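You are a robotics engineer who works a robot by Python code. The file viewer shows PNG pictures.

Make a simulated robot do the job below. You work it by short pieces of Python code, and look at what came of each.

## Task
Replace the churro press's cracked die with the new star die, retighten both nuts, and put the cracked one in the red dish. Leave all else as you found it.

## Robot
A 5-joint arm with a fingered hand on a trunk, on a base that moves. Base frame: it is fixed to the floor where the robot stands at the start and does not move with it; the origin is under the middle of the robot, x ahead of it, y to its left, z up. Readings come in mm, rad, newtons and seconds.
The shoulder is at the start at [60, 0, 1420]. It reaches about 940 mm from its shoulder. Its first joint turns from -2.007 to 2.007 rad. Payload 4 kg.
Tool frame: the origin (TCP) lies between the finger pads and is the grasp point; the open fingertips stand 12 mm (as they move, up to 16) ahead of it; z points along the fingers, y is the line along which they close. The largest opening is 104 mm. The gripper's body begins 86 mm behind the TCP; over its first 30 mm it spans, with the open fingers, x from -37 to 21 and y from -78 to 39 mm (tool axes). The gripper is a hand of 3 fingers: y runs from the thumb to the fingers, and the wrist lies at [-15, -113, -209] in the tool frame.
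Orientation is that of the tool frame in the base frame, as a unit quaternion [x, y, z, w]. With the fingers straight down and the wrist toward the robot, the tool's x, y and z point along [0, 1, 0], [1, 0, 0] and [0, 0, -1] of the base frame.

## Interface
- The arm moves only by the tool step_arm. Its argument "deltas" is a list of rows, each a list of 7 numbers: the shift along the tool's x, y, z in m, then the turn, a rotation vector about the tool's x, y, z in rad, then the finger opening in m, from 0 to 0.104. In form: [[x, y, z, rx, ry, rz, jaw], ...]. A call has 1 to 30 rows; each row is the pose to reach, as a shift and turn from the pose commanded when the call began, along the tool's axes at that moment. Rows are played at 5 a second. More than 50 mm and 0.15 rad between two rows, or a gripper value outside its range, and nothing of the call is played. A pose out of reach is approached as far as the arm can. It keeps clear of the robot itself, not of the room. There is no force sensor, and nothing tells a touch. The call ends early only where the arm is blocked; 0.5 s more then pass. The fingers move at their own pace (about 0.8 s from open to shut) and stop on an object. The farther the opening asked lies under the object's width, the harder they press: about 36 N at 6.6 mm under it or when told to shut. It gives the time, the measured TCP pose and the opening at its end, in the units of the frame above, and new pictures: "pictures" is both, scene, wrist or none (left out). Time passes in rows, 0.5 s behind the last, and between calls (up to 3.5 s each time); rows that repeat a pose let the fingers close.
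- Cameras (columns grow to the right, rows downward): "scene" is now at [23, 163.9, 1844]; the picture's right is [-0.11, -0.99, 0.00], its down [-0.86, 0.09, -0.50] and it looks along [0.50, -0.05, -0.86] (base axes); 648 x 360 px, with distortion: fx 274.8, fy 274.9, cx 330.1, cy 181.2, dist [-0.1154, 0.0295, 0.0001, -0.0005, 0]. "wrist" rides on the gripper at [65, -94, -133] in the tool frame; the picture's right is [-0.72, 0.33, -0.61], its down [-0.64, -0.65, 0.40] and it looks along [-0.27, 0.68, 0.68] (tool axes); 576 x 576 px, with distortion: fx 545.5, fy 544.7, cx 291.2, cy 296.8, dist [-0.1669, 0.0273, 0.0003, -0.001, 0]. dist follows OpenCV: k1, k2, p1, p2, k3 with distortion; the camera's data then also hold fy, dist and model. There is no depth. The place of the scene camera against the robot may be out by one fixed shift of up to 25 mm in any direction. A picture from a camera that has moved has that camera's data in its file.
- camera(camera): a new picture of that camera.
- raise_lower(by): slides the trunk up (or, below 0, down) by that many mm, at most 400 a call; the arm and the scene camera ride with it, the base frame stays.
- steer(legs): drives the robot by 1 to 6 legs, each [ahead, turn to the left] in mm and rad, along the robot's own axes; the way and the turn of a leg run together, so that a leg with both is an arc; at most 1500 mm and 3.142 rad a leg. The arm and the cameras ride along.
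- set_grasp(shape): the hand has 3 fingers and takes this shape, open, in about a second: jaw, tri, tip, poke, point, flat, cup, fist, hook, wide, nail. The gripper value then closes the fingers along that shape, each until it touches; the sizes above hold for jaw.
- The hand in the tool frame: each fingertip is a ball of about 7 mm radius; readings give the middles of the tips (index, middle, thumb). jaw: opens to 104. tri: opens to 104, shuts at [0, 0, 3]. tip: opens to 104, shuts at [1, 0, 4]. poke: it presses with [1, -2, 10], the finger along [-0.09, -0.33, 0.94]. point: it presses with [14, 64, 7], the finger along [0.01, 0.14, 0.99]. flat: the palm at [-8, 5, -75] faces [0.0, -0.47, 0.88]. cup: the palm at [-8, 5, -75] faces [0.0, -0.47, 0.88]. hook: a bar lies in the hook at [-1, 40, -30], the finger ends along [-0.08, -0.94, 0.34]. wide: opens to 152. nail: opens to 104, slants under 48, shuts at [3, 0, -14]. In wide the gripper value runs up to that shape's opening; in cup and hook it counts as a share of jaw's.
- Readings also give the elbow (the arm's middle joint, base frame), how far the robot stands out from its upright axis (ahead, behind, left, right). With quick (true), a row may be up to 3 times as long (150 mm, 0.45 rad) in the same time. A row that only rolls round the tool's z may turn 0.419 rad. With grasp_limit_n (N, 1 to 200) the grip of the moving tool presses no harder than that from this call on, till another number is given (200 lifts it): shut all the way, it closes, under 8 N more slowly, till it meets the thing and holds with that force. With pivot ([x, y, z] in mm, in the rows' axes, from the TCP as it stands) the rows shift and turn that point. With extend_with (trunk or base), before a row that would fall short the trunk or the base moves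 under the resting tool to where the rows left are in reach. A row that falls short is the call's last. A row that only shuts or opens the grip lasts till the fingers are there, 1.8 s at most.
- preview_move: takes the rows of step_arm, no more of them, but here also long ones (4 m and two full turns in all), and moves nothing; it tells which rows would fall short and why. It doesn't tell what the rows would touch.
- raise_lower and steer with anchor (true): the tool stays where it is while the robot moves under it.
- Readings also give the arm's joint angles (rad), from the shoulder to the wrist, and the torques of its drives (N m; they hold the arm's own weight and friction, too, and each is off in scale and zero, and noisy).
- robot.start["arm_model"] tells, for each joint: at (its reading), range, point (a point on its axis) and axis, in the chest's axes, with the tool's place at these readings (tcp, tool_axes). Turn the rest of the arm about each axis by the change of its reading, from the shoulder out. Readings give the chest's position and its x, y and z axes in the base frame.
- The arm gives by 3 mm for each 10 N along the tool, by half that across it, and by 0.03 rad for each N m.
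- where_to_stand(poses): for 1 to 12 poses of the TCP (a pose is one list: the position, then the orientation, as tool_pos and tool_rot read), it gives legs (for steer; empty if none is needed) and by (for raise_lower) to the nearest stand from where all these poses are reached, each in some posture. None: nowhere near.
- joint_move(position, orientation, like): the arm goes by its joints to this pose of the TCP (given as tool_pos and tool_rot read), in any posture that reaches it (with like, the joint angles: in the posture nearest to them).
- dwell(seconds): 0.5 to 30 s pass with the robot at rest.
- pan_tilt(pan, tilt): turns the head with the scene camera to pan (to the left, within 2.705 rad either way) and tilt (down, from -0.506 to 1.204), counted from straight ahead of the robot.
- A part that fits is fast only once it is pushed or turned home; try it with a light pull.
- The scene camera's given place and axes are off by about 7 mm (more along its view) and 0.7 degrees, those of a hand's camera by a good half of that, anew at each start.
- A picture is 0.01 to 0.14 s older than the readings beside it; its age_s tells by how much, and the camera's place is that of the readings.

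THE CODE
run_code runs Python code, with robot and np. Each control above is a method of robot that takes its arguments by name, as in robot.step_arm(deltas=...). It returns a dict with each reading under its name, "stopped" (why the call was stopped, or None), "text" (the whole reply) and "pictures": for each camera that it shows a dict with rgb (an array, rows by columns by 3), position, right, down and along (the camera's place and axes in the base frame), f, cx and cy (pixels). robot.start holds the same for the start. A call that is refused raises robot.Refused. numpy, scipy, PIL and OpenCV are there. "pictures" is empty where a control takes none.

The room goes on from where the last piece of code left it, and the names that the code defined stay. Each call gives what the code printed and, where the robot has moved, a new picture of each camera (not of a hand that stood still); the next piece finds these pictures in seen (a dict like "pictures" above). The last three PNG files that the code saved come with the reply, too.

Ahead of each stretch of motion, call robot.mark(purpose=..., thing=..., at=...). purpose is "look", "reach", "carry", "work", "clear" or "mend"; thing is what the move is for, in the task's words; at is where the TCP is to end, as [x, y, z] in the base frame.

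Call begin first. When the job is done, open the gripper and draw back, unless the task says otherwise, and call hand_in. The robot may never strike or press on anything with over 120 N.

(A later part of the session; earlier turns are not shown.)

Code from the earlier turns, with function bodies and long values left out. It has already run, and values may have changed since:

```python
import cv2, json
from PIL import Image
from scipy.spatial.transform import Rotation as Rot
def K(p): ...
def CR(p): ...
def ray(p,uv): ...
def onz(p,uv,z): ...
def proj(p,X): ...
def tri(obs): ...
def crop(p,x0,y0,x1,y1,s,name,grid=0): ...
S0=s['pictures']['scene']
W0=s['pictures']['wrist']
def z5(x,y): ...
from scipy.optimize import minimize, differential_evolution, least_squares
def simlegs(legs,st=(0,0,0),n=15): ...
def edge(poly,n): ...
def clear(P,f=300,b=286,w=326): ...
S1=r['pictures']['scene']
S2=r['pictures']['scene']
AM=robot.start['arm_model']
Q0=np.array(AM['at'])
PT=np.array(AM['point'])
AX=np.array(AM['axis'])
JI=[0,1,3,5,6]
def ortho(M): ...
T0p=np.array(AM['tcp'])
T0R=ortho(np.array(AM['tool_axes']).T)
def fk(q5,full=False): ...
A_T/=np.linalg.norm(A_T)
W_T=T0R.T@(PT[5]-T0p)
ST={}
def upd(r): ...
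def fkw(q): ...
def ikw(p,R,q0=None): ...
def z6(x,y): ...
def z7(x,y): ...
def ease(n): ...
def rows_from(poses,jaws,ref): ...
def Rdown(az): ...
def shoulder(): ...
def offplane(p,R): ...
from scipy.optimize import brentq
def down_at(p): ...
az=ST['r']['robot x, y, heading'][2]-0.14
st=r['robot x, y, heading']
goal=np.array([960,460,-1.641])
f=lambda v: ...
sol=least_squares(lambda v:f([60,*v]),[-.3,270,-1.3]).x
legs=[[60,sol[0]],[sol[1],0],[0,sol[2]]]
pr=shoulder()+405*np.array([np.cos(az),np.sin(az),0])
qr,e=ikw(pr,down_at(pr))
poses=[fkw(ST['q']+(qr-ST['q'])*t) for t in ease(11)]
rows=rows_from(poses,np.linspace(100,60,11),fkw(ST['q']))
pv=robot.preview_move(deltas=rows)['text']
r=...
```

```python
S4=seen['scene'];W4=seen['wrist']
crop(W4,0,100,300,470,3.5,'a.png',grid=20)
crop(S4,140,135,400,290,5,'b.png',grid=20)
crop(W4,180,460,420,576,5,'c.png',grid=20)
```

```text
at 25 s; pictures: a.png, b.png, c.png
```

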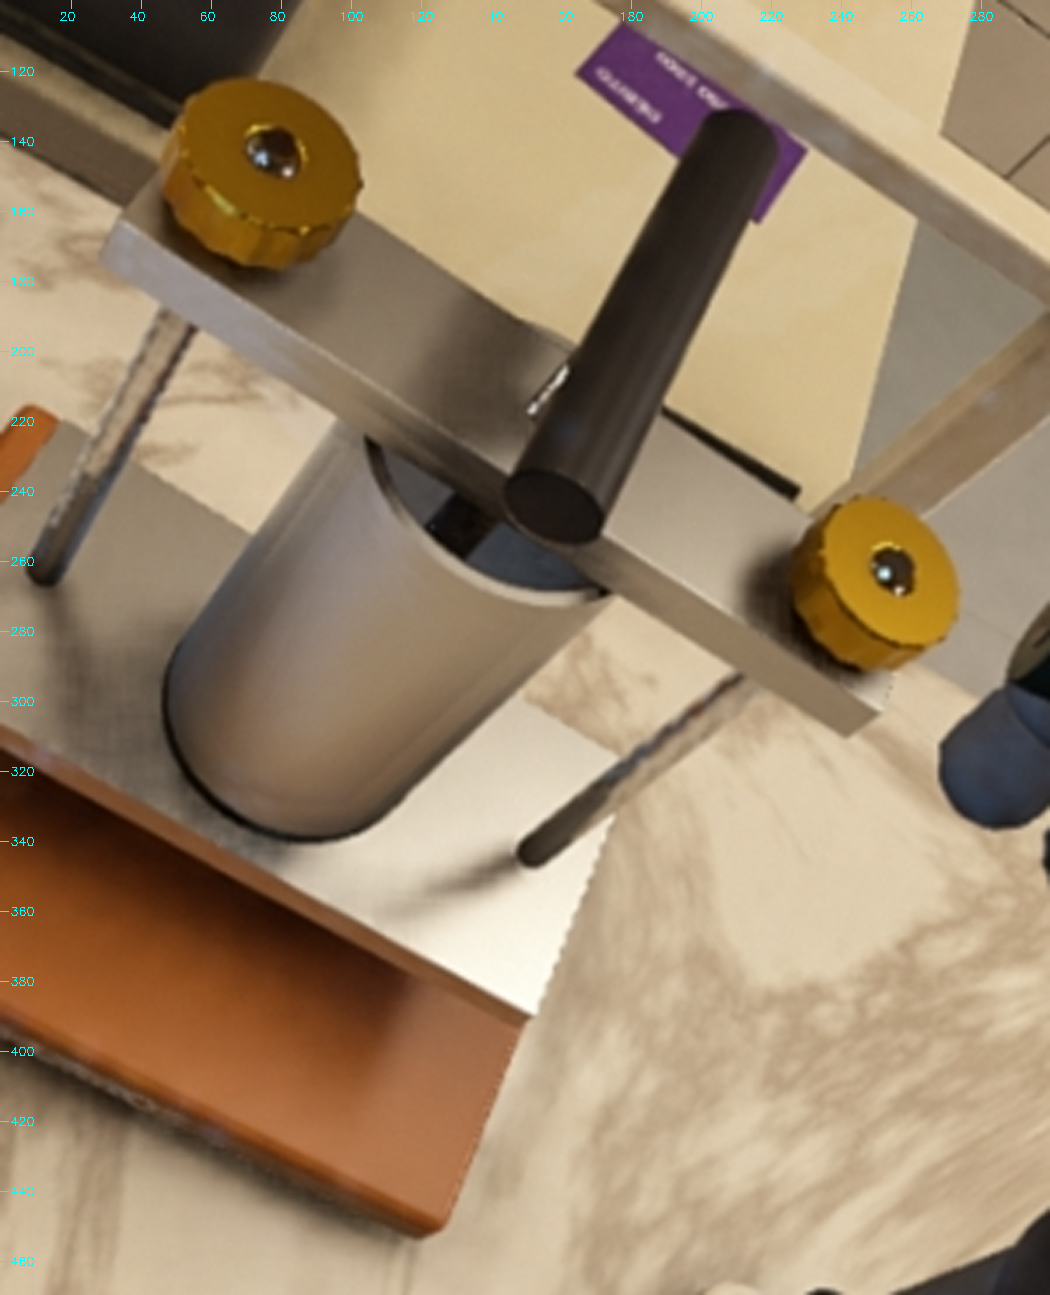

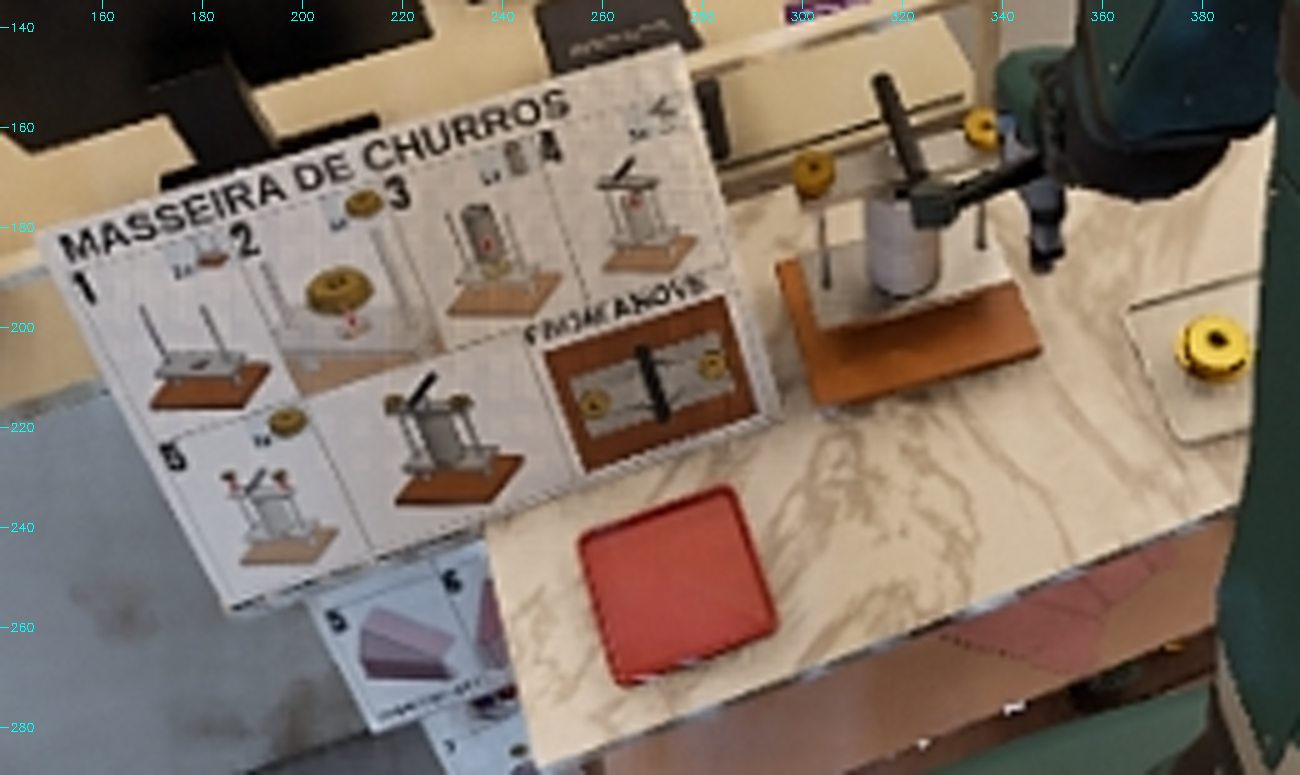

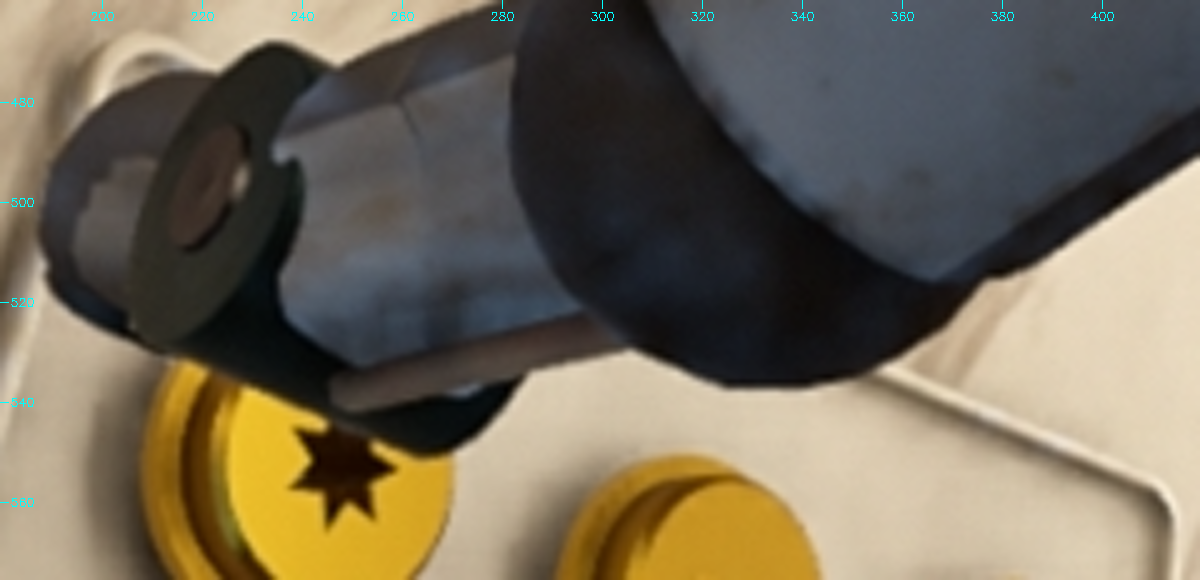

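```python
def zz(x0,y0,s): return lambda x,y:(x0+(x+.5)/s-.5,y0+(y+.5)/s-.5)
a=zz(0,100,3.5);b=zz(140,135,5)
print('nutL',tri([(W4,a(272,152)),(S4,b(813,168)),(S0,z5(426,306)),(S1,z6(642,695)),(S2,z7(708,448))]))
print('nutR',tri([(W4,a(890,572)),(S4,b(984,124)),(S0,z5(448,404)),(S1,z6(757,900)),(S2,z7(893,540))]))
print('rodL',tri([(W4,a(44,572)),(S4,b(827,287)),(S1,z6(478,815))]))
print('rodR',tri([(W4,a(531,853)),(S4,b(981,246)),(S1,z6(563,995)),(S0,z5(426,535))]))
print('Tnear',tri([(W4,a(553,508)),(S0,z5(382,335)),(S1,z6(660,780)),(S2,z7(762,508))]))
print('boardR',tri([(W4,a(432,1228)),(S4,b(1040,350)),(S0,z5(340,610)),(S1,z6(410,1083))]))
print('plateR',tri([(W4,a(535,1015)),(S4,b(1016,278)),(S0,z5(385,552)),(S1,z6(512,1025))]))
print('star',tri([(W4,(248,553)),(S4,b(1220,340)),(S0,z5(305,712)),(S1,(544.5,282.5))]))
def tips_w(r): 
    R=Rot.from_quat(r['tool_rot']).as_matrix();return np.array(r['tool_pos'])+np.array(r['fingertips'])@R.T
im=cv2.resize(W4['rgb'],None,fx=2,fy=2,interpolation=cv2.INTER_CUBIC)
for X in tips_w(r):
    u=proj(W4,X)[0];rad=7*545/np.linalg.norm(X-W4['position'])
    cv2.circle(im,(int(u[0]*2+.5),int(u[1]*2+.5)),int(rad*2),(0,255,0),1)
Image.fromarray(im[400:1152,300:1000]).save('a.png')
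```

```text
nutL (array([ 977.948, -125.99 , 1140.595]), [13.5, 11.7, 1.9, 4.2, 5.0])
nutR (array([ 859.774, -119.477, 1138.92 ]), [9.0, 12.2, 2.3, 4.4, 3.1])
rodL (array([ 976.707, -141.364,  981.344]), [12.2, 9.6, 3.3])
rodR (array([ 858.707, -120.877,  998.442]), [7.9, 10.8, 3.3, 1.9])
Tnear (array([ 917.959,  -71.945, 1164.298]), [4.8, 3.5, 1.3, 6.7])
boardR (array([836.051, -51.357, 938.327]), [8.1, 11.6, 6.0, 5.2])
plateR (array([846.219, -84.715, 995.536]), [7.2, 10.7, 3.7, 6.0])
star (array([711.859,  -0.847, 954.352]), [5.0, 9.6, 5.9, 7.0])
at 25 s; pictures: a.png
```

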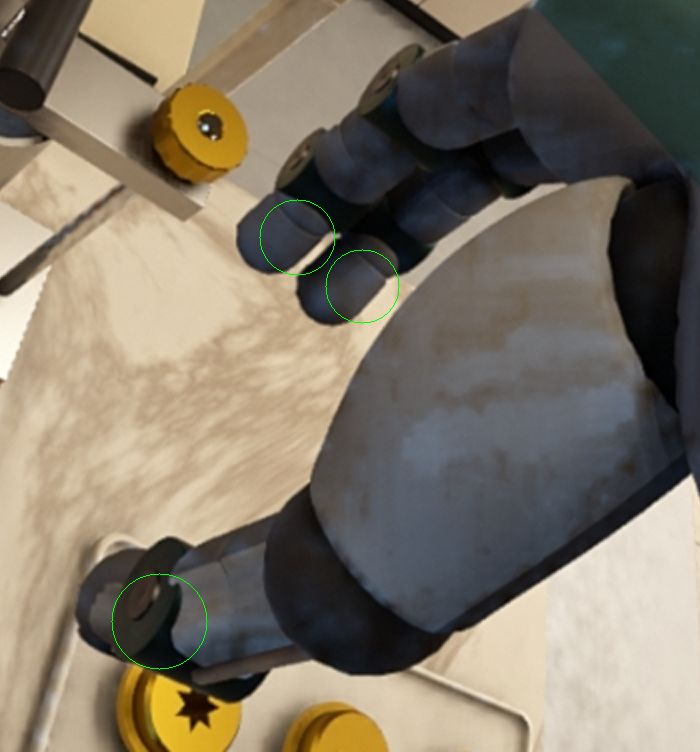

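```python
CH=[]
def upd(r):
    ST['r']=r;ST['p']=np.array(r['tool_pos']);ST['R']=Rot.from_quat(r['tool_rot']).as_matrix()
    CH.append((np.array(r['chest position']),np.array(r['chest axes']).T))
    ST['cp']=np.mean([c[0] for c in CH],0);ST['cR']=ortho(np.mean([c[1] for c in CH],0));ST['q']=np.array(r['joint angles'])[JI]
def sync(): ST['cmd']=(ST['p'].copy(),ST['R'].copy())
def brief(r):
    print('t',r['clock'],'p',r['tool_pos'],'err',ST['p']-ST['cmd'][0],'rot',Rot.from_matrix(ST['R']@ST['cmd'][1].T).as_rotvec(),'w',r['width'],'tips',r['fingertips'],'tq',[r['joint torques'][i] for i in JI],'STOP' if r['stopped'] else '',r['stopped'] or '')
    for l in r['text'].split('\n'):
        if l.split(':')[0] not in ('clock','tool_pos','tool_rot','width','shape','fingertips','joint angles','joint torques','elbow','trunk travel left (down, up)','robot x, y, heading','stands out','chest position','chest axes','head pan, tilt',"joints allow a turn about the tool's z of"): print('  >>',l)
def play(poses,jaws,check=True,quiet=False,**kw):
    if np.isscalar(jaws): jaws=[jaws]*len(poses)
    assert len(poses)<=30
    rows=rows_from(poses,jaws,ST['cmd'])
    if check:
        pv=robot.preview_move(deltas=rows)['text']
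        if 'every row is in reach' not in pv: raise Exception(pv)
    r=robot.step_arm(deltas=rows,**kw);ST['cmd']=poses[-1];ST['jaw']=jaws[-1];upd(r)
    if not quiet or r['stopped']: brief(r)
    if r['stopped']: raise Exception('stopped '+str(r['stopped']))
    return r
def Raz(az,phi,beta=0):
    return Rdown(az)@Rot.from_rotvec([-beta,0,0]).as_matrix()@Rot.from_rotvec([0,phi,0]).as_matrix()
def pinch(P,az,c=np.zeros(3),beta=0):
    def pose(phi):
        R=Raz(az,phi,beta);return np.array(P,float)-R@c,R
    phi=brentq(lambda f:offplane(*pose(f)),-1.3,1.3);ST['phi']=phi;return pose(phi)
def downp(P,c=np.zeros(3)):
    P=np.array(P,float);d=P-shoulder();a0=np.arctan2(d[1],d[0])
    a=brentq(lambda a:offplane(P-Rdown(a)@c,Rdown(a)),a0-.4,a0+.4);return P-Rdown(a)@c,Rdown(a)
def azof(R): return float(np.arctan2(R[1,1],R[0,1]))
V=[]
def shot(tag=''):
    q=robot.camera(camera='wrist');p=q['pictures']['wrist'];p['r']=q if 'tool_pos' in q else ST['r'];p['tag']=tag;V.append(p);return p
upd(r)
p=shot('A');print(p['r']['tool_pos'],p['position'],W4['position'],p['age_s'])
robot.mark(purpose="reach",thing="right nut",at=[862,-85,1195])
r=robot.set_grasp(shape='tip');upd(r);sync();brief(r)
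P0=ST['p'].copy();P1=np.array([862,-85,1195.])
r=play([downp(P0+(P1-P0)*t) for t in ease(5)],np.linspace(90,50,5))
shot('B')
```

```text
[873.5, 6.1, 1219.9] [ 958.8   81.  1350.5] [ 958.8   81.  1350.5] 0.118
t 26.0 p [873.8, 6.0, 1219.9] err [0. 0. 0.] rot [0. 0. 0.] w 97.6 tips [[0.7, 58.3, 2.2], [-8.7, -4.2, -45.6], [-0.9, -58.9, 1.8]] tq [0.65, -9.74, -4.3, -0.67, 0.2]  
t 27.8 p [860.2, -85.6, 1194.4] err [-1.8 -0.6 -0.6] rot [ 0.002 -0.002 -0.006] w 54.3 tips [[-0.2, 32.5, 4.2], [-9.3, -3.3, -47.1], [0.2, -35.9, 3.1]] tq [0.58, -12.94, -4.39, -0.69, 0.23]
at 28 s; pictures: scene, wrist
```

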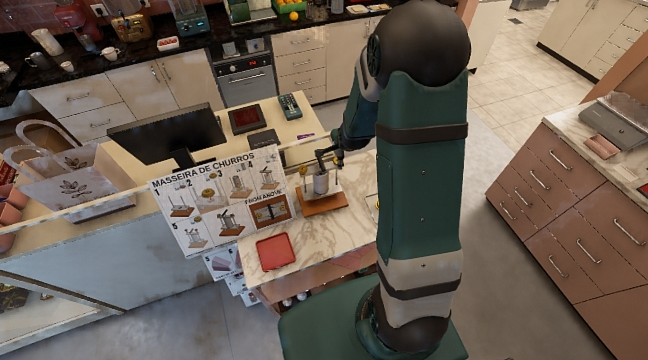

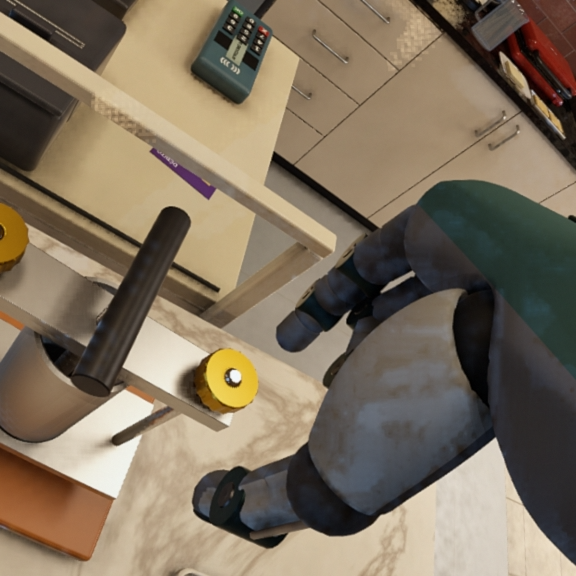

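```python
B=V[-1];A=V[0]
crop(B,60,310,280,520,5,'a.png',grid=20)
crop(A,130,215,300,400,6,'b.png',grid=20)
print({k:v for k,v in B.items() if k not in('rgb','r')})
for p in V:
    rr=p['r'];R=Rot.from_quat(rr['tool_rot']).as_matrix();print(R.T@(p['position']-rr['tool_pos']),(R.T@CR(p)).T.ravel())
```

```text
{'position': array([ 945.7,   -8.7, 1326.6]), 'right': array([-0.776, -0.157,  0.611]), 'down': array([-0.475,  0.782, -0.403]), 'along': array([-0.415, -0.603, -0.682]), 'f': 545.5, 'cx': 291.2, 'cy': 296.8, 'fy': 544.7, 'dist': array([-0.167,  0.027,  0.   , -0.001,  0.   ]), 'model': 'radial', 'age_s': 0.103, 'tag': 'B'}
[  64.424  -93.465 -130.6  ] [-0.72   0.325 -0.613 -0.64  -0.654  0.405 -0.269  0.684  0.678]
[  66.081  -94.568 -131.875] [-0.719  0.327 -0.613 -0.641 -0.653  0.403 -0.269  0.682  0.68 ]
at 28 s; pictures: a.png, b.png
```

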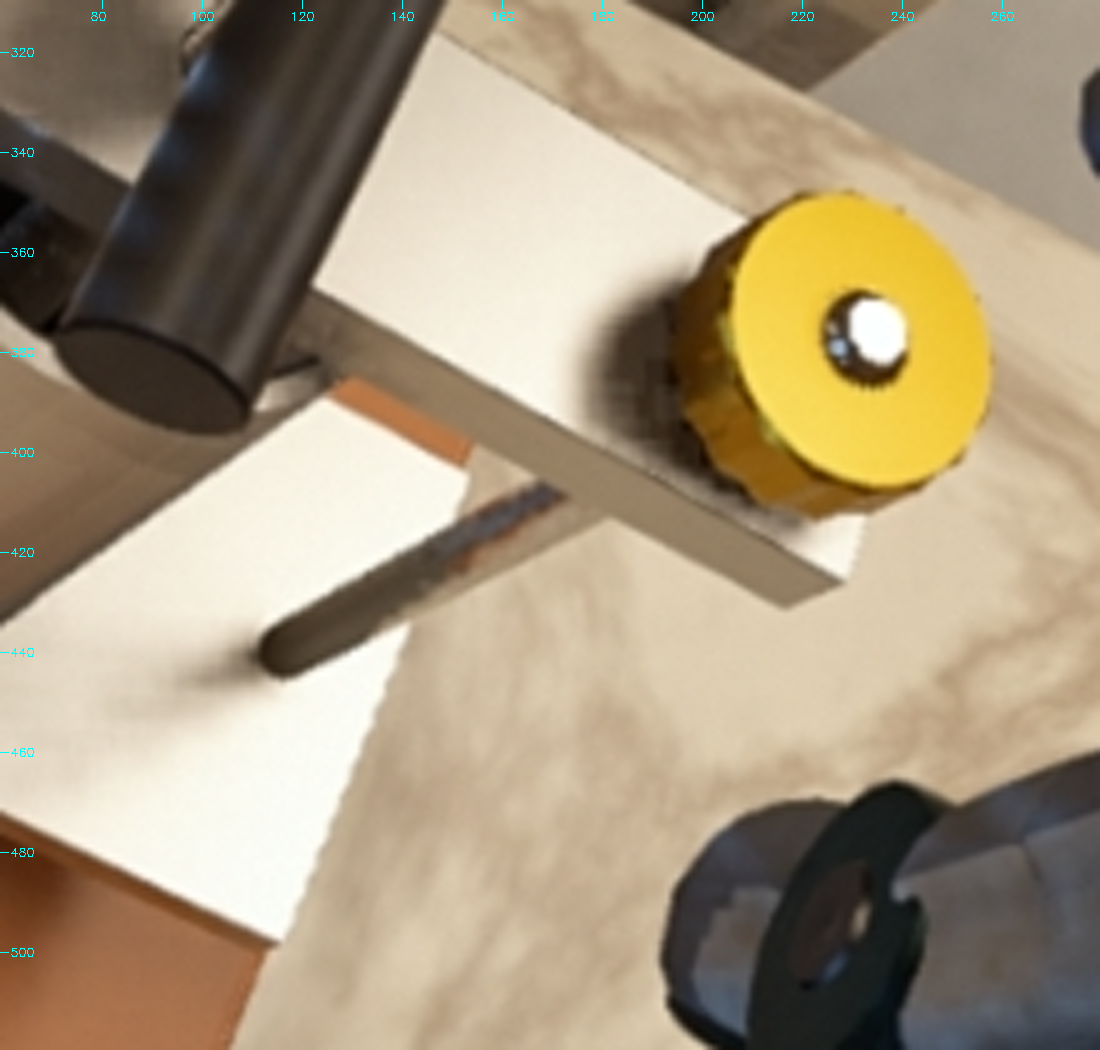

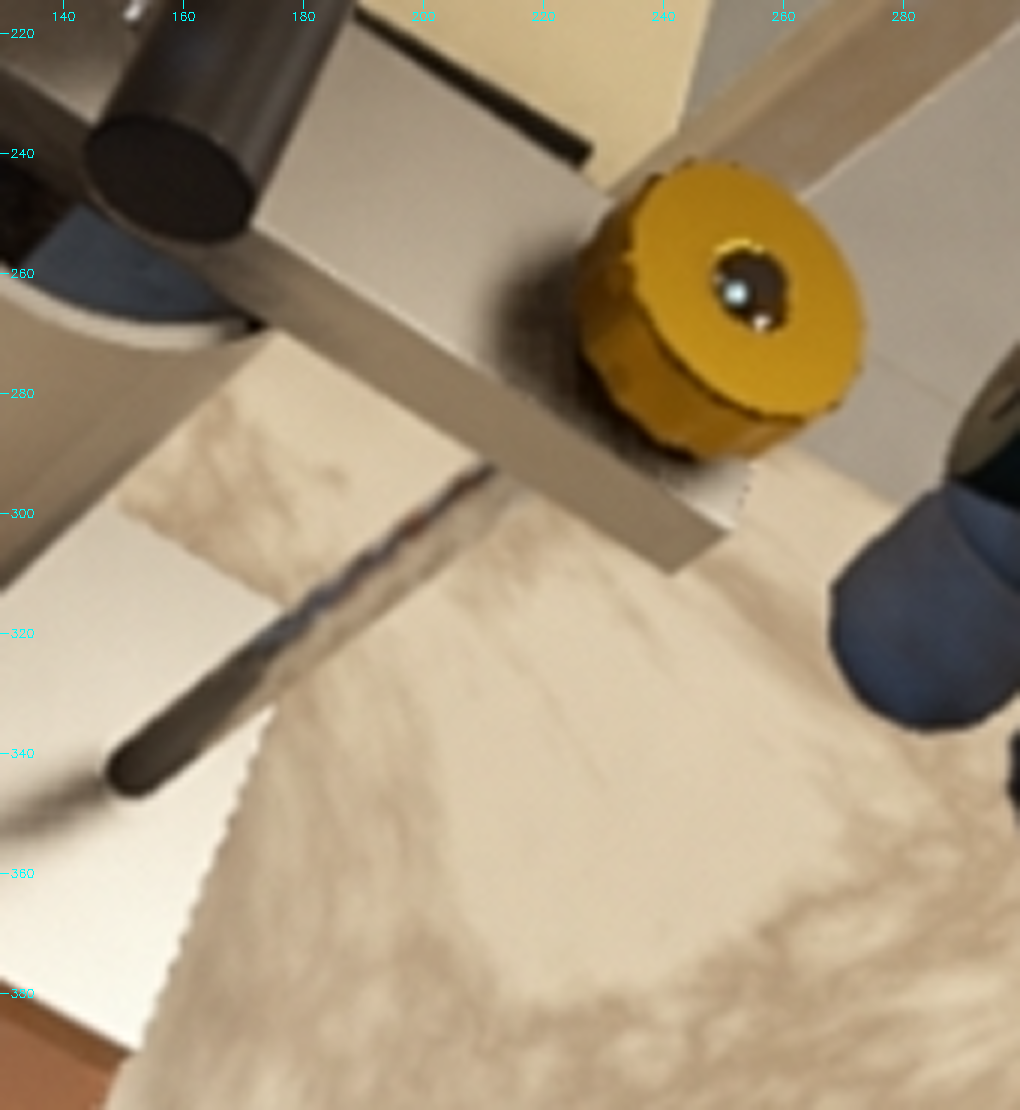

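```python
a=zz(130,215,6);b=zz(60,310,5)
OB={'nutR':{0:a(748,289),1:b(862,340)},'cbT':{0:a(733,532),1:b(848,582)},'cbB':{0:a(672,574),1:b(786,608)},'Tn':{0:a(168,178),1:b(153,376)},'plR':{0:a(133,1054),1:b(280,943)},'rodR':{0:a(134,772),1:b(288,650)}}
for k,o in OB.items(): print(k,tri([(V[i],uv) for i,uv in o.items()]))
q=robot.camera(camera='wrist');print(q['text'],q.keys());print(q['pictures']['wrist']['position'],seen['wrist']['position'],r['pictures'].keys())
print(ST['p'],ST['r']['tool_rot'],fkw(ST['q'])[0],ST['cp'],[c[0] for c in CH])
```

```text
nutR (array([ 846.623, -124.821, 1126.241]), [0.3, 0.3])
cbT (array([ 833.978, -109.778, 1110.378]), [0.3, 0.3])
cbB (array([ 834.196, -109.649, 1099.451]), [0.3, 0.3])
Tn (array([ 908.917,  -85.401, 1144.825]), [0.4, 0.4])
plR (array([834.106, -90.94 , 981.754]), [0.3, 0.3])
rodR (array([ 846.311, -126.209,  984.192]), [0.4, 0.4])
taken dict_keys(['stopped', 'text', 'taken', 'pictures'])
[ 945.7   -8.7 1326.6] [ 945.7   -8.7 1326.6] dict_keys([])
[ 860.2  -85.6 1194.4] [0.993, -0.114, 0.001, -0.001] [ 860.083  -85.37  1193.38 ] [ 960.5    460.133 1418.7  ] [array([ 960.6,  460.2, 1418.7]), array([ 960.5,  460.1, 1418.7]), array([ 960.4,  460.1, 1418.7])]
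at 28 s; pictures: none, as the robot has not moved
```

```python
CT=np.array([0.,0,4])
NR=np.array([849,-123,1128.])
az0=azof(downp(NR,CT)[1]);print(az0)
def pinchpath(P0,a0,P1,a1,n,c=CT,e=None):
    return [pinch(np.array(P0)+(np.array(P1)-P0)*t,a0+(a1-a0)*t,c) for t in (ease(n) if e is None else e)]
def cur(c=CT): return ST['cmd'][0]+ST['cmd'][1]@c,azof(ST['cmd'][1])
robot.mark(purpose="reach",thing="right nut",at=[849,-123,1150])
P0,a0=cur()
r=play(pinchpath(P0,a0,[849,-112,1175],az0-0.35,5),50);shot('C')
P0,a0=cur()
r=play(pinchpath(P0,a0,[849,-123,1155],az0-0.65,5),50);shot('D');print(ST['phi'])
Image.fromarray(np.hstack([V[2]['rgb'],V[3]['rgb']])).save('a.png')
```

```text
-1.801354239917819
t 29.2 p [847.8, -113.0, 1178.6] err [-0.367 -1.547 -0.274] rot [0.    0.001 0.   ] w 49.4 tips [[0.3, 32.1, 4.2], [-8.7, -4.7, -47.8], [-0.4, -33.1, 2.4]] tq [1.08, -14.7, -4.35, -0.8, 0.14]  
t 30.6 p [846.6, -120.1, 1157.4] err [-1.064  1.282 -1.005] rot [ 0.001 -0.002 -0.006] w 49.4 tips [[0.3, 32.1, 4.2], [-8.7, -4.7, -47.8], [-0.4, -33.1, 2.4]] tq [0.41, -14.99, -3.25, -0.83, 0.17]  
0.552216110534626
at 31 s; pictures: scene, wrist, a.png
```

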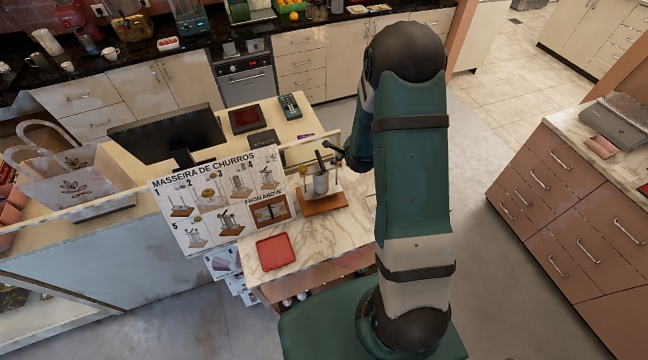

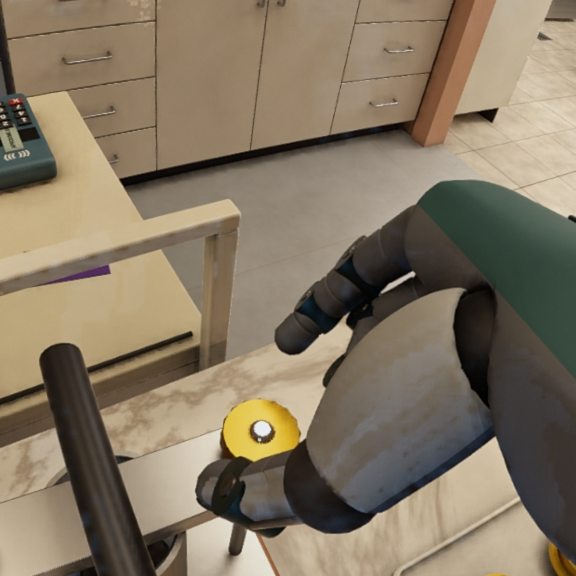

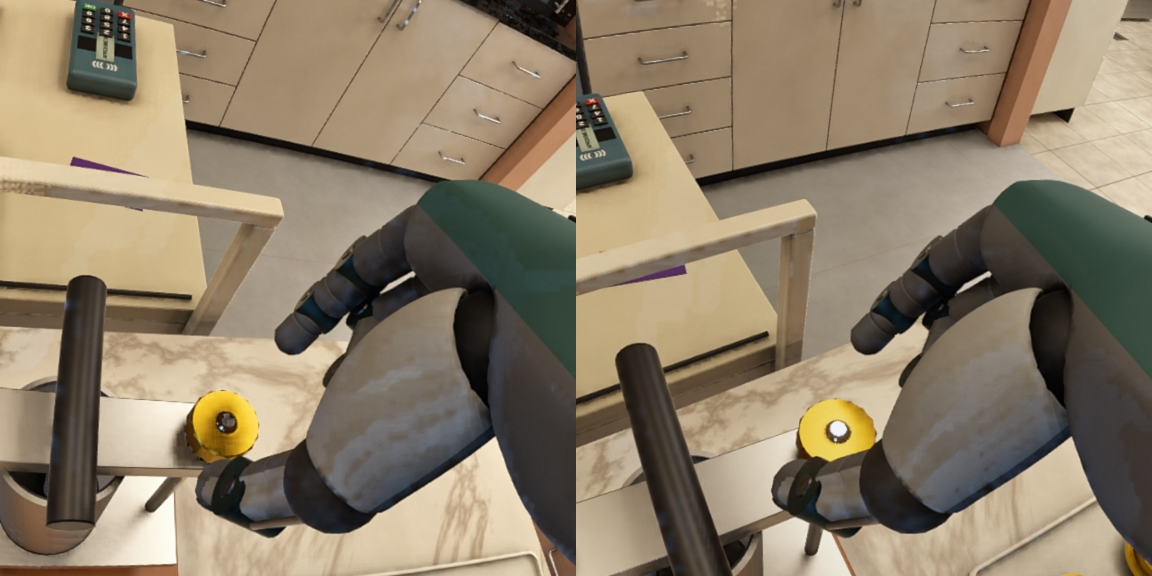

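```python
W0['r']=robot.start
for p in [W0]+V:
    rr=p['r'];R=Rot.from_quat(rr['tool_rot']).as_matrix();c=np.array(rr['chest position']);cR=ortho(np.array(rr['chest axes']).T);pf,Rf=fk(np.array(rr['joint angles'])[JI]);pf=c+cR@pf;Rf=cR@Rf
    print(R.T@(p['position']-rr['tool_pos']),Rot.from_matrix(R.T@CR(p)).as_rotvec(),'| fk',Rf.T@(p['position']-pf),Rot.from_matrix(Rf.T@CR(p)).as_rotvec(), pf-rr['tool_pos'])
crop(V[2],20,360,290,560,4,'a.png',grid=20)
crop(V[3],130,370,330,576,5,'b.png',grid=20)
sift=cv2.SIFT_create(contrastThreshold=0.015)
HM=np.full((576,576),255,np.uint8)
cv2.fillPoly(HM,[np.array([(576,205),(470,170),(420,175),(340,225),(260,310),(260,365),(300,400),(280,440),(180,465),(180,525),(260,560),(370,545),(490,450),(530,530),(576,576)])],0)
def feats(p):
    if 'kp' not in p:
        g=cv2.cvtColor(p['rgb'],cv2.COLOR_RGB2GRAY);k,d=sift.detectAndCompute(g,HM);p['kp']=np.array([x.pt for x in k]);p['de']=d
    return p['kp'],p['de']
def match(i,j):
    k1,d1=feats(V[i]);k2,d2=feats(V[j]);out=[]
    for m,n in cv2.BFMatcher().knnMatch(d1,d2,k=2):
        if m.distance<0.75*n.distance:
            X,e=tri([(V[i],k1[m.queryIdx]),(V[j],k2[m.trainIdx])]);dd=(X-V[i]['position'])@V[i]['along']
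            if dd>80 and e[0]<dd*0.012: out.append((m.queryIdx,m.trainIdx))
    return out
for i in range(4):
    for j in range(i+1,4): print(i,j,len(match(i,j)))
```

```text
[  64.949  -95.913 -130.376] [-0.676  0.837  2.348] | fk [  64.784  -95.909 -130.346] [-0.678  0.834  2.346] [0.335 0.26  0.14 ]
[  64.424  -93.465 -130.6  ] [-0.678  0.837  2.347] | fk [  65.349  -94.249 -131.706] [-0.679  0.837  2.344] [-1.085 -0.38  -1.197]
[  66.081  -94.568 -131.875] [-0.678  0.834  2.346] | fk [  66.193  -94.666 -132.731] [-0.679  0.837  2.345] [-0.029  0.18  -1.065]
[  64.668  -94.281 -131.897] [-0.677  0.839  2.347] | fk [  65.612  -94.879 -132.638] [-0.676  0.84   2.346] [-0.94   0.133 -1.053]
[  65.58   -93.763 -131.294] [-0.676  0.835  2.347] | fk [  64.839  -95.512 -131.797] [-0.678  0.835  2.347] [-0.601 -2.045 -0.008]
0 1 152
0 2 48
0 3 48
1 2 98
1 3 62
2 3 114
at 31 s; pictures: a.png, b.png
```

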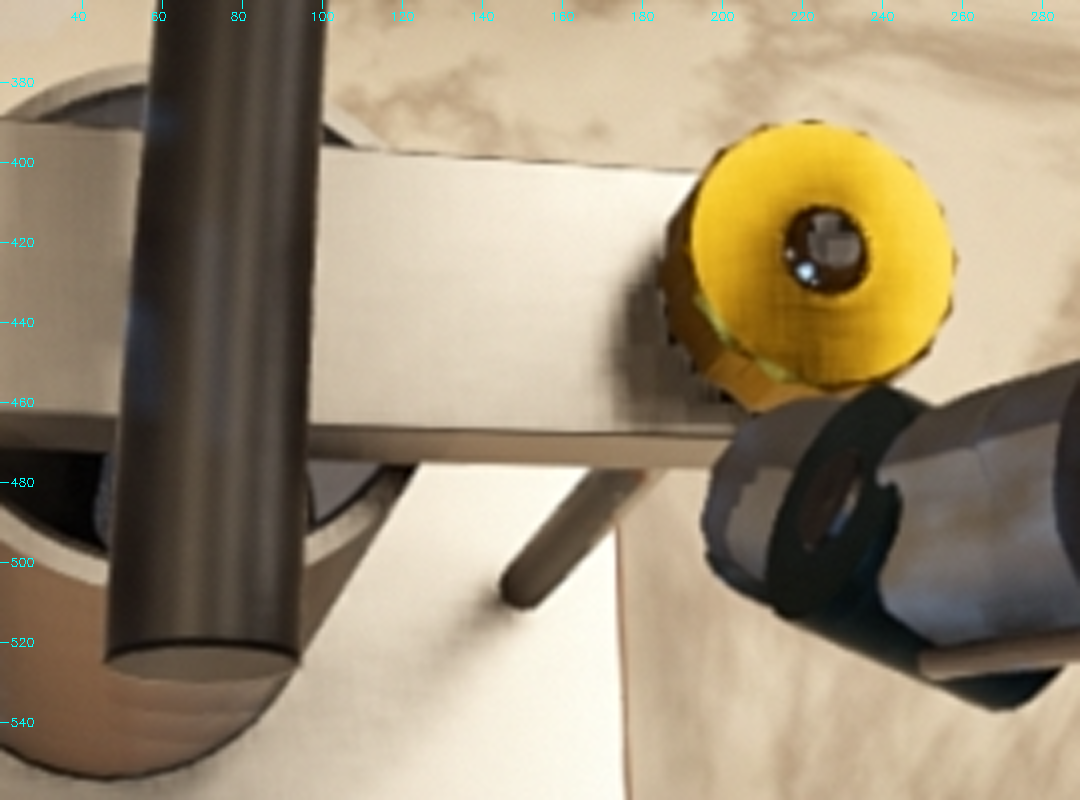

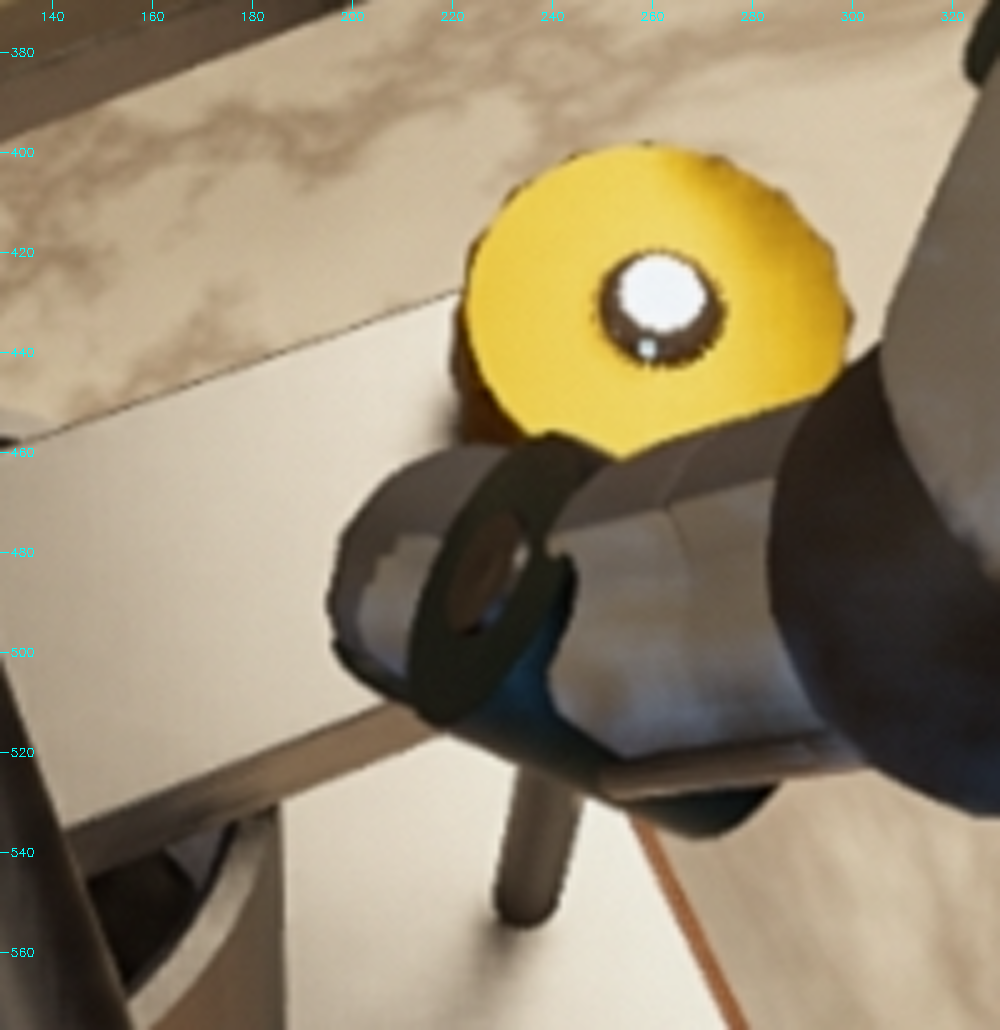

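```python
from scipy.sparse import lil_matrix
MP=np.array([65.2,-94.4,-132.6]);MR=Rot.from_rotvec([-0.6773,0.8365,2.3463]).as_matrix()
KK=K(V[0]);DD=np.array(V[0]['dist'])
def pj(c):
    x=c[:,0]/c[:,2];y=c[:,1]/c[:,2];r2=x*x+y*y;k1,k2,p1,p2,_=DD;f=1+k1*r2+k2*r2*r2
    return np.c_[KK[0,0]*(x*f+2*p1*x*y+p2*(r2+2*x*x))+KK[0,2],KK[1,1]*(y*f+p1*(r2+2*y*y)+2*p2*x*y)+KK[1,2]]
def toolprior(p):
    rr=p['r'];R1=Rot.from_quat(rr['tool_rot']).as_matrix();p1=np.array(rr['tool_pos'])
    R2=ortho(CR(p))@MR.T;R=ortho(R1+R2);p2=p['position']-R@MP
    c=np.array(rr['chest position']);cR=ortho(np.array(rr['chest axes']).T);pf,Rf=fk(np.array(rr['joint angles'])[JI]);p3=c+cR@pf
    return (p1+p2+p3)/3,ortho(R1+R2+cR@Rf)
MC={}
def tracks(idx,pairs=None):
    par={}
    def fd(x):
        while par.setdefault(x,x)!=x: x=par[x]
        return x
    for i in idx:
        for j in idx:
            if i<j and (pairs is None or pairs(i,j)):
                if (i,j) not in MC: MC[i,j]=match(i,j)
                for a_,b_ in MC[i,j]: par[fd((i,a_))]=fd((j,b_))
    G={}
    for x in list(par): G.setdefault(fd(x),[]).append(x)
    return [{i:V[i]['kp'][k] for i,k in g} for g in G.values() if len({i for i,_ in g})==len(g)]
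def BA(idx,OB,pairs=None,extra=None,maxtr=500):
    names=[k for k in OB if sum(i in idx for i in OB[k])>1]
    T=tracks(idx,pairs);T.sort(key=lambda t:-len(t));T=[{i:u for i,u in OB[k].items() if i in idx} for k in names]+T[:maxtr]
    pri=[toolprior(V[i]) for i in idx];PP=np.array([a for a,_ in pri]);PR=np.array([b for _,b in pri]);n=len(idx)
    X0=np.array([tri([(V[i],u) for i,u in t.items()])[0] for t in T])
    vi=np.array([idx.index(i) for t in T for i in t]);pi=np.array([k for k,t in enumerate(T) for i in t]);uv=np.array([u for t in T for u in t.values()])
    sg=np.where(pi<len(names),0.6,0.4)
    def unpack(x):
        m=x[:6];d=x[6:6+6*n].reshape(n,6);X=x[6+6*n:].reshape(-1,3)
        Rt=Rot.from_rotvec(d[:,3:]/200).as_matrix()@PR;pt=PP+d[:,:3]
        return m,d,X,pt,Rt,pt+Rt@(MP+m[:3]),Rt@Rot.from_rotvec(m[3:]/200).as_matrix()@MR
    def f(x,w):
        m,d,X,pt,Rt,pc,Rc=unpack(x)
        e=(pj(np.einsum('ni,nij->nj',X[pi]-pc[vi],Rc[vi]))-uv)/sg[:,None]*w[:,None]
        ex=extra(m) if extra else np.zeros(0)
        return np.r_[e.ravel(),(d/[.45,.45,.45,.22,.22,.22]).ravel(),m/[3,3,3,1,1,1],ex]
    x=np.r_[np.zeros(6+6*n),X0.ravel()];w=np.ones(len(pi));N=len(f(x,w))
    S=lil_matrix((N,len(x)),dtype=int)
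    for k in range(len(pi)):
        S[2*k:2*k+2,:6]=1;S[2*k:2*k+2,6+6*vi[k]:12+6*vi[k]]=1;S[2*k:2*k+2,6+6*n+3*pi[k]:9+6*n+3*pi[k]]=1
    for k in range(6*n): S[2*len(pi)+k,6+k]=1
    S[2*len(pi)+6*n:,:6]=1
    from scipy.optimize._numdiff import approx_derivative,group_columns
    from scipy.sparse.linalg import spsolve
    import scipy.sparse as sp
    S=S.tocsr();g=group_columns(S)
    for it in range(14):
        J=approx_derivative(lambda x:f(x,w),x,method='2-point',abs_step=1e-4,sparsity=(S,g));H=(J.T@J+1e-7*sp.eye(len(x))).tocsc()
        x=x-spsolve(H,J.T@f(x,w))
        e=np.linalg.norm(f(x,np.ones(len(pi)))[:2*len(pi)].reshape(-1,2),axis=1);w=1/np.sqrt(1+(e/max(1.5,6-it))**2)
    m,d,X,pt,Rt,pc,Rc=unpack(x)
    cov=spsolve(H,sp.eye(len(x),6).tocsc()).toarray()[:6]
    print('mount',m,'sd',np.sqrt(np.diag(cov)),'med px',np.median(e*sg),'pose rms',d.std(0))
    for k,i in enumerate(idx):
        V[i]['c']=dict(V[i],position=pc[k],right=Rc[k][:,0],down=Rc[k][:,1],along=Rc[k][:,2]);V[i]['tp']=(pt[k],Rt[k])
    ST['m']=m;ST['X']=X;ST['T']=T
    for k,nm in enumerate(names): print(nm,X[k],(e*sg)[pi==k].round(1))
    return dict(zip(names,X))
a=zz(20,360,4);b=zz(130,370,5)
OB['nutR'].update({2:a(823,252),3:b(660,312)});OB['rodR'].update({2:a(522,586),3:b(525,900)});OB['Tn'][2]=a(203,663)
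PTS=BA([0,1,2,3],OB)
X=ST['X'];tz=X[(X[:,2]>880)&(X[:,2]<940)&(X[:,1]>-300)][:,2];print(np.sort(tz))
```

```text
mount [ 0.297  2.476 -2.188  0.323 -1.193  1.077] sd [1.034 1.928 2.221 0.342 0.623 0.676] med px 0.11169933153882959 pose rms [0.15  0.177 0.306 0.242 0.242 0.371]
nutR [ 842.472 -128.188 1126.053] [0.7 0.2 0.  1. ]
cbT [ 830.191 -112.56  1110.585] [0.3 0.2]
cbB [ 830.414 -112.374 1099.581] [0.1 0.1]
Tn [ 906.328  -87.873 1146.206] [0.9 0.4 0.8]
plR [830.223 -93.009 981.156] [0. 0.]
rodR [ 842.901 -128.01   985.006] [0.2 0.4 0.4 0.3]
[896.731 901.211 901.592 902.048 902.08  903.008 903.524 904.16  904.517 904.532 904.615 905.044 905.781 905.95  905.984 906.228 906.331 906.375
 906.54  906.695 906.793 907.093 907.128 907.215 907.256 907.689 908.593 908.681 908.681 908.731 909.039 909.085 909.21  909.303 909.421 909.713
 909.813 909.822 909.822 909.991 910.203 910.282 910.362 910.472 910.476 910.476 910.576 910.685 910.685 910.795 910.8   910.983 911.05  911.052
 911.124 911.149 911.149 911.271 911.319 911.353 911.417 911.551 911.587 911.72  911.757 911.816 911.816 911.816 911.845 911.871 911.901 911.975
 912.001 912.005 912.138 912.14  912.167 912.186 912.355 912.369 912.578 912.586 912.586 912.645 912.978 913.121 913.5   913.623 913.67  913.67
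 913.971 914.26  914.875 915.232 915.244 915.491 915.961 916.103 916.223 916.48  916.48  916.574 918.33  923.537 924.32  925.2   925.753]
at 31 s; pictures: none, as the robot has not moved
```

```python
def cam_t(m): return MP+m[:3],Rot.from_rotvec(m[3:]/200).as_matrix()@MR
def pjt(X,m=None):
    c,R=cam_t(ST['m'] if m is None else m);return pj((np.atleast_2d(X)-c)@R)
def tipsov(p,box,s,name=None):
    x0,y0,x1,y1=box;im=cv2.resize(np.ascontiguousarray(p['rgb'][y0:y1,x0:x1]),None,fx=s,fy=s,interpolation=cv2.INTER_CUBIC)
    im=(255*(im/255.)**0.6).astype(np.uint8)
    for X in np.array(p['r']['fingertips']):
        u=pjt(X)[0];rad=7*545/np.linalg.norm(X-MP)
        cc=(int((u[0]-x0+.5)*s),int((u[1]-y0+.5)*s));cv2.circle(im,cc,int(rad*s),(0,255,0),1);cv2.circle(im,cc,2,(0,255,0),-1)
    return im
Image.fromarray(np.hstack([tipsov(V[0],(180,240,400,550),3),tipsov(V[2],(180,240,400,550),3)])).save('a.png')
Xt=X[(X[:,2]>880)&(X[:,2]<920)&(X[:,1]>-300)];print(np.linalg.lstsq(np.c_[Xt[:,:2]-[850,-120],np.ones(len(Xt))],Xt[:,2],rcond=None)[0])
```

```text
[ -0.01    0.014 910.41 ]
at 31 s; pictures: a.png
```

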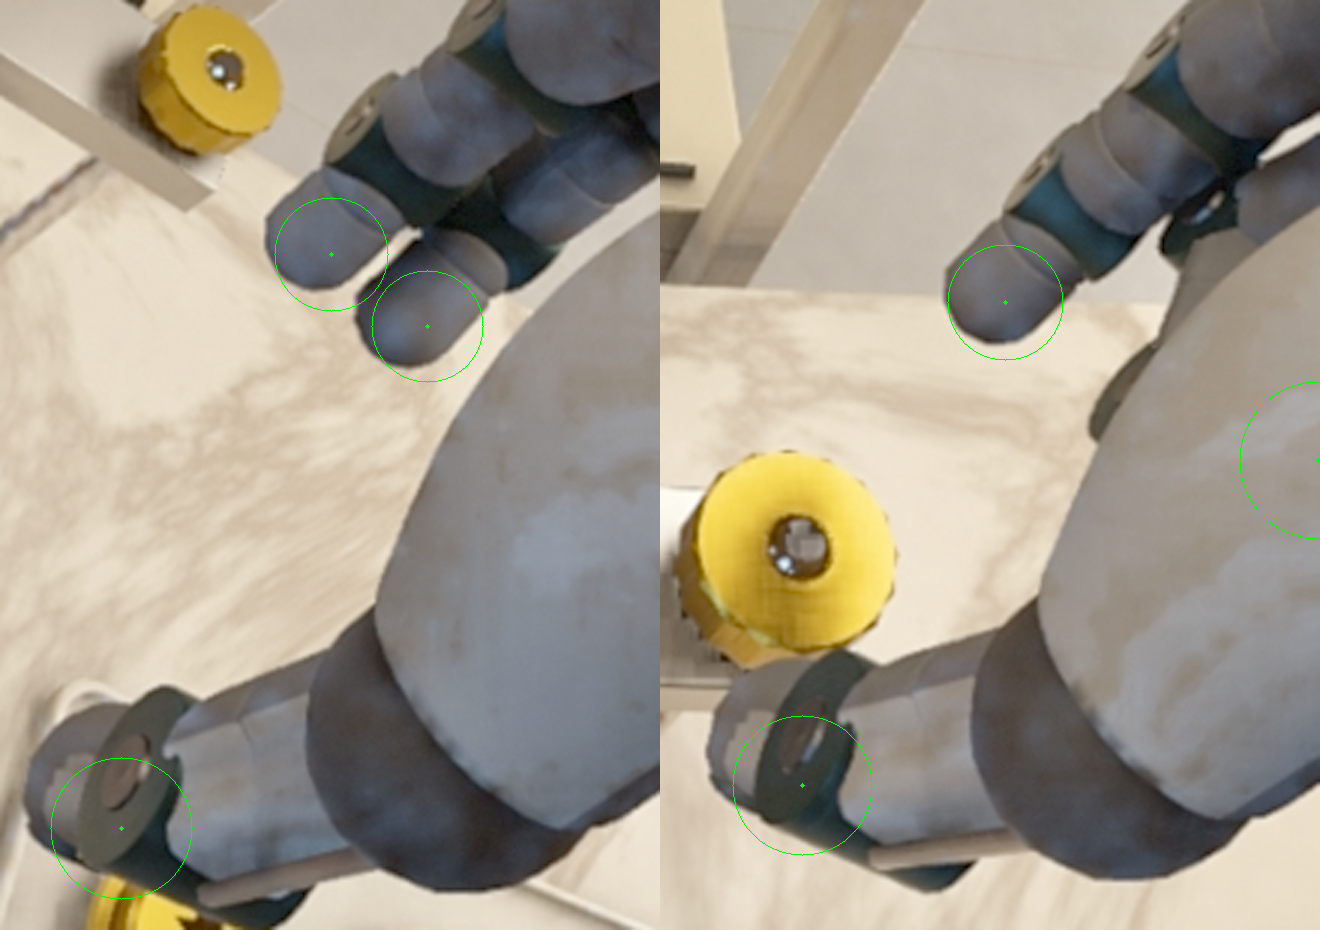

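```python
NR=np.array([842.8,-128,1121.])
robot.mark(purpose="reach",thing="right nut",at=[float(x) for x in NR])
P0,a0=cur()
ps=pinchpath(P0,a0,NR+[0,0,20],a0,2,e=[.5,1])+pinchpath(NR+[0,0,20],a0,NR,a0,3,e=[.45,.8,1])
r=play(ps,45);p=shot('E')
Image.fromarray(tipsov(p,(170,280,400,550),4)).save('a.png')
```

```text
t 32.2 p [843.4, -125.4, 1127.7] err [1.913 1.01  3.272] rot [ 0.002 -0.006  0.   ] w 45.4 tips [[-0.1, 28.9, 3.9], [-8.7, -4.7, -47.8], [-0.3, -31.2, 3.1]] tq [-1.24, -12.17, -2.76, -0.15, 0.0]
at 32 s; pictures: scene, wrist, a.png
```

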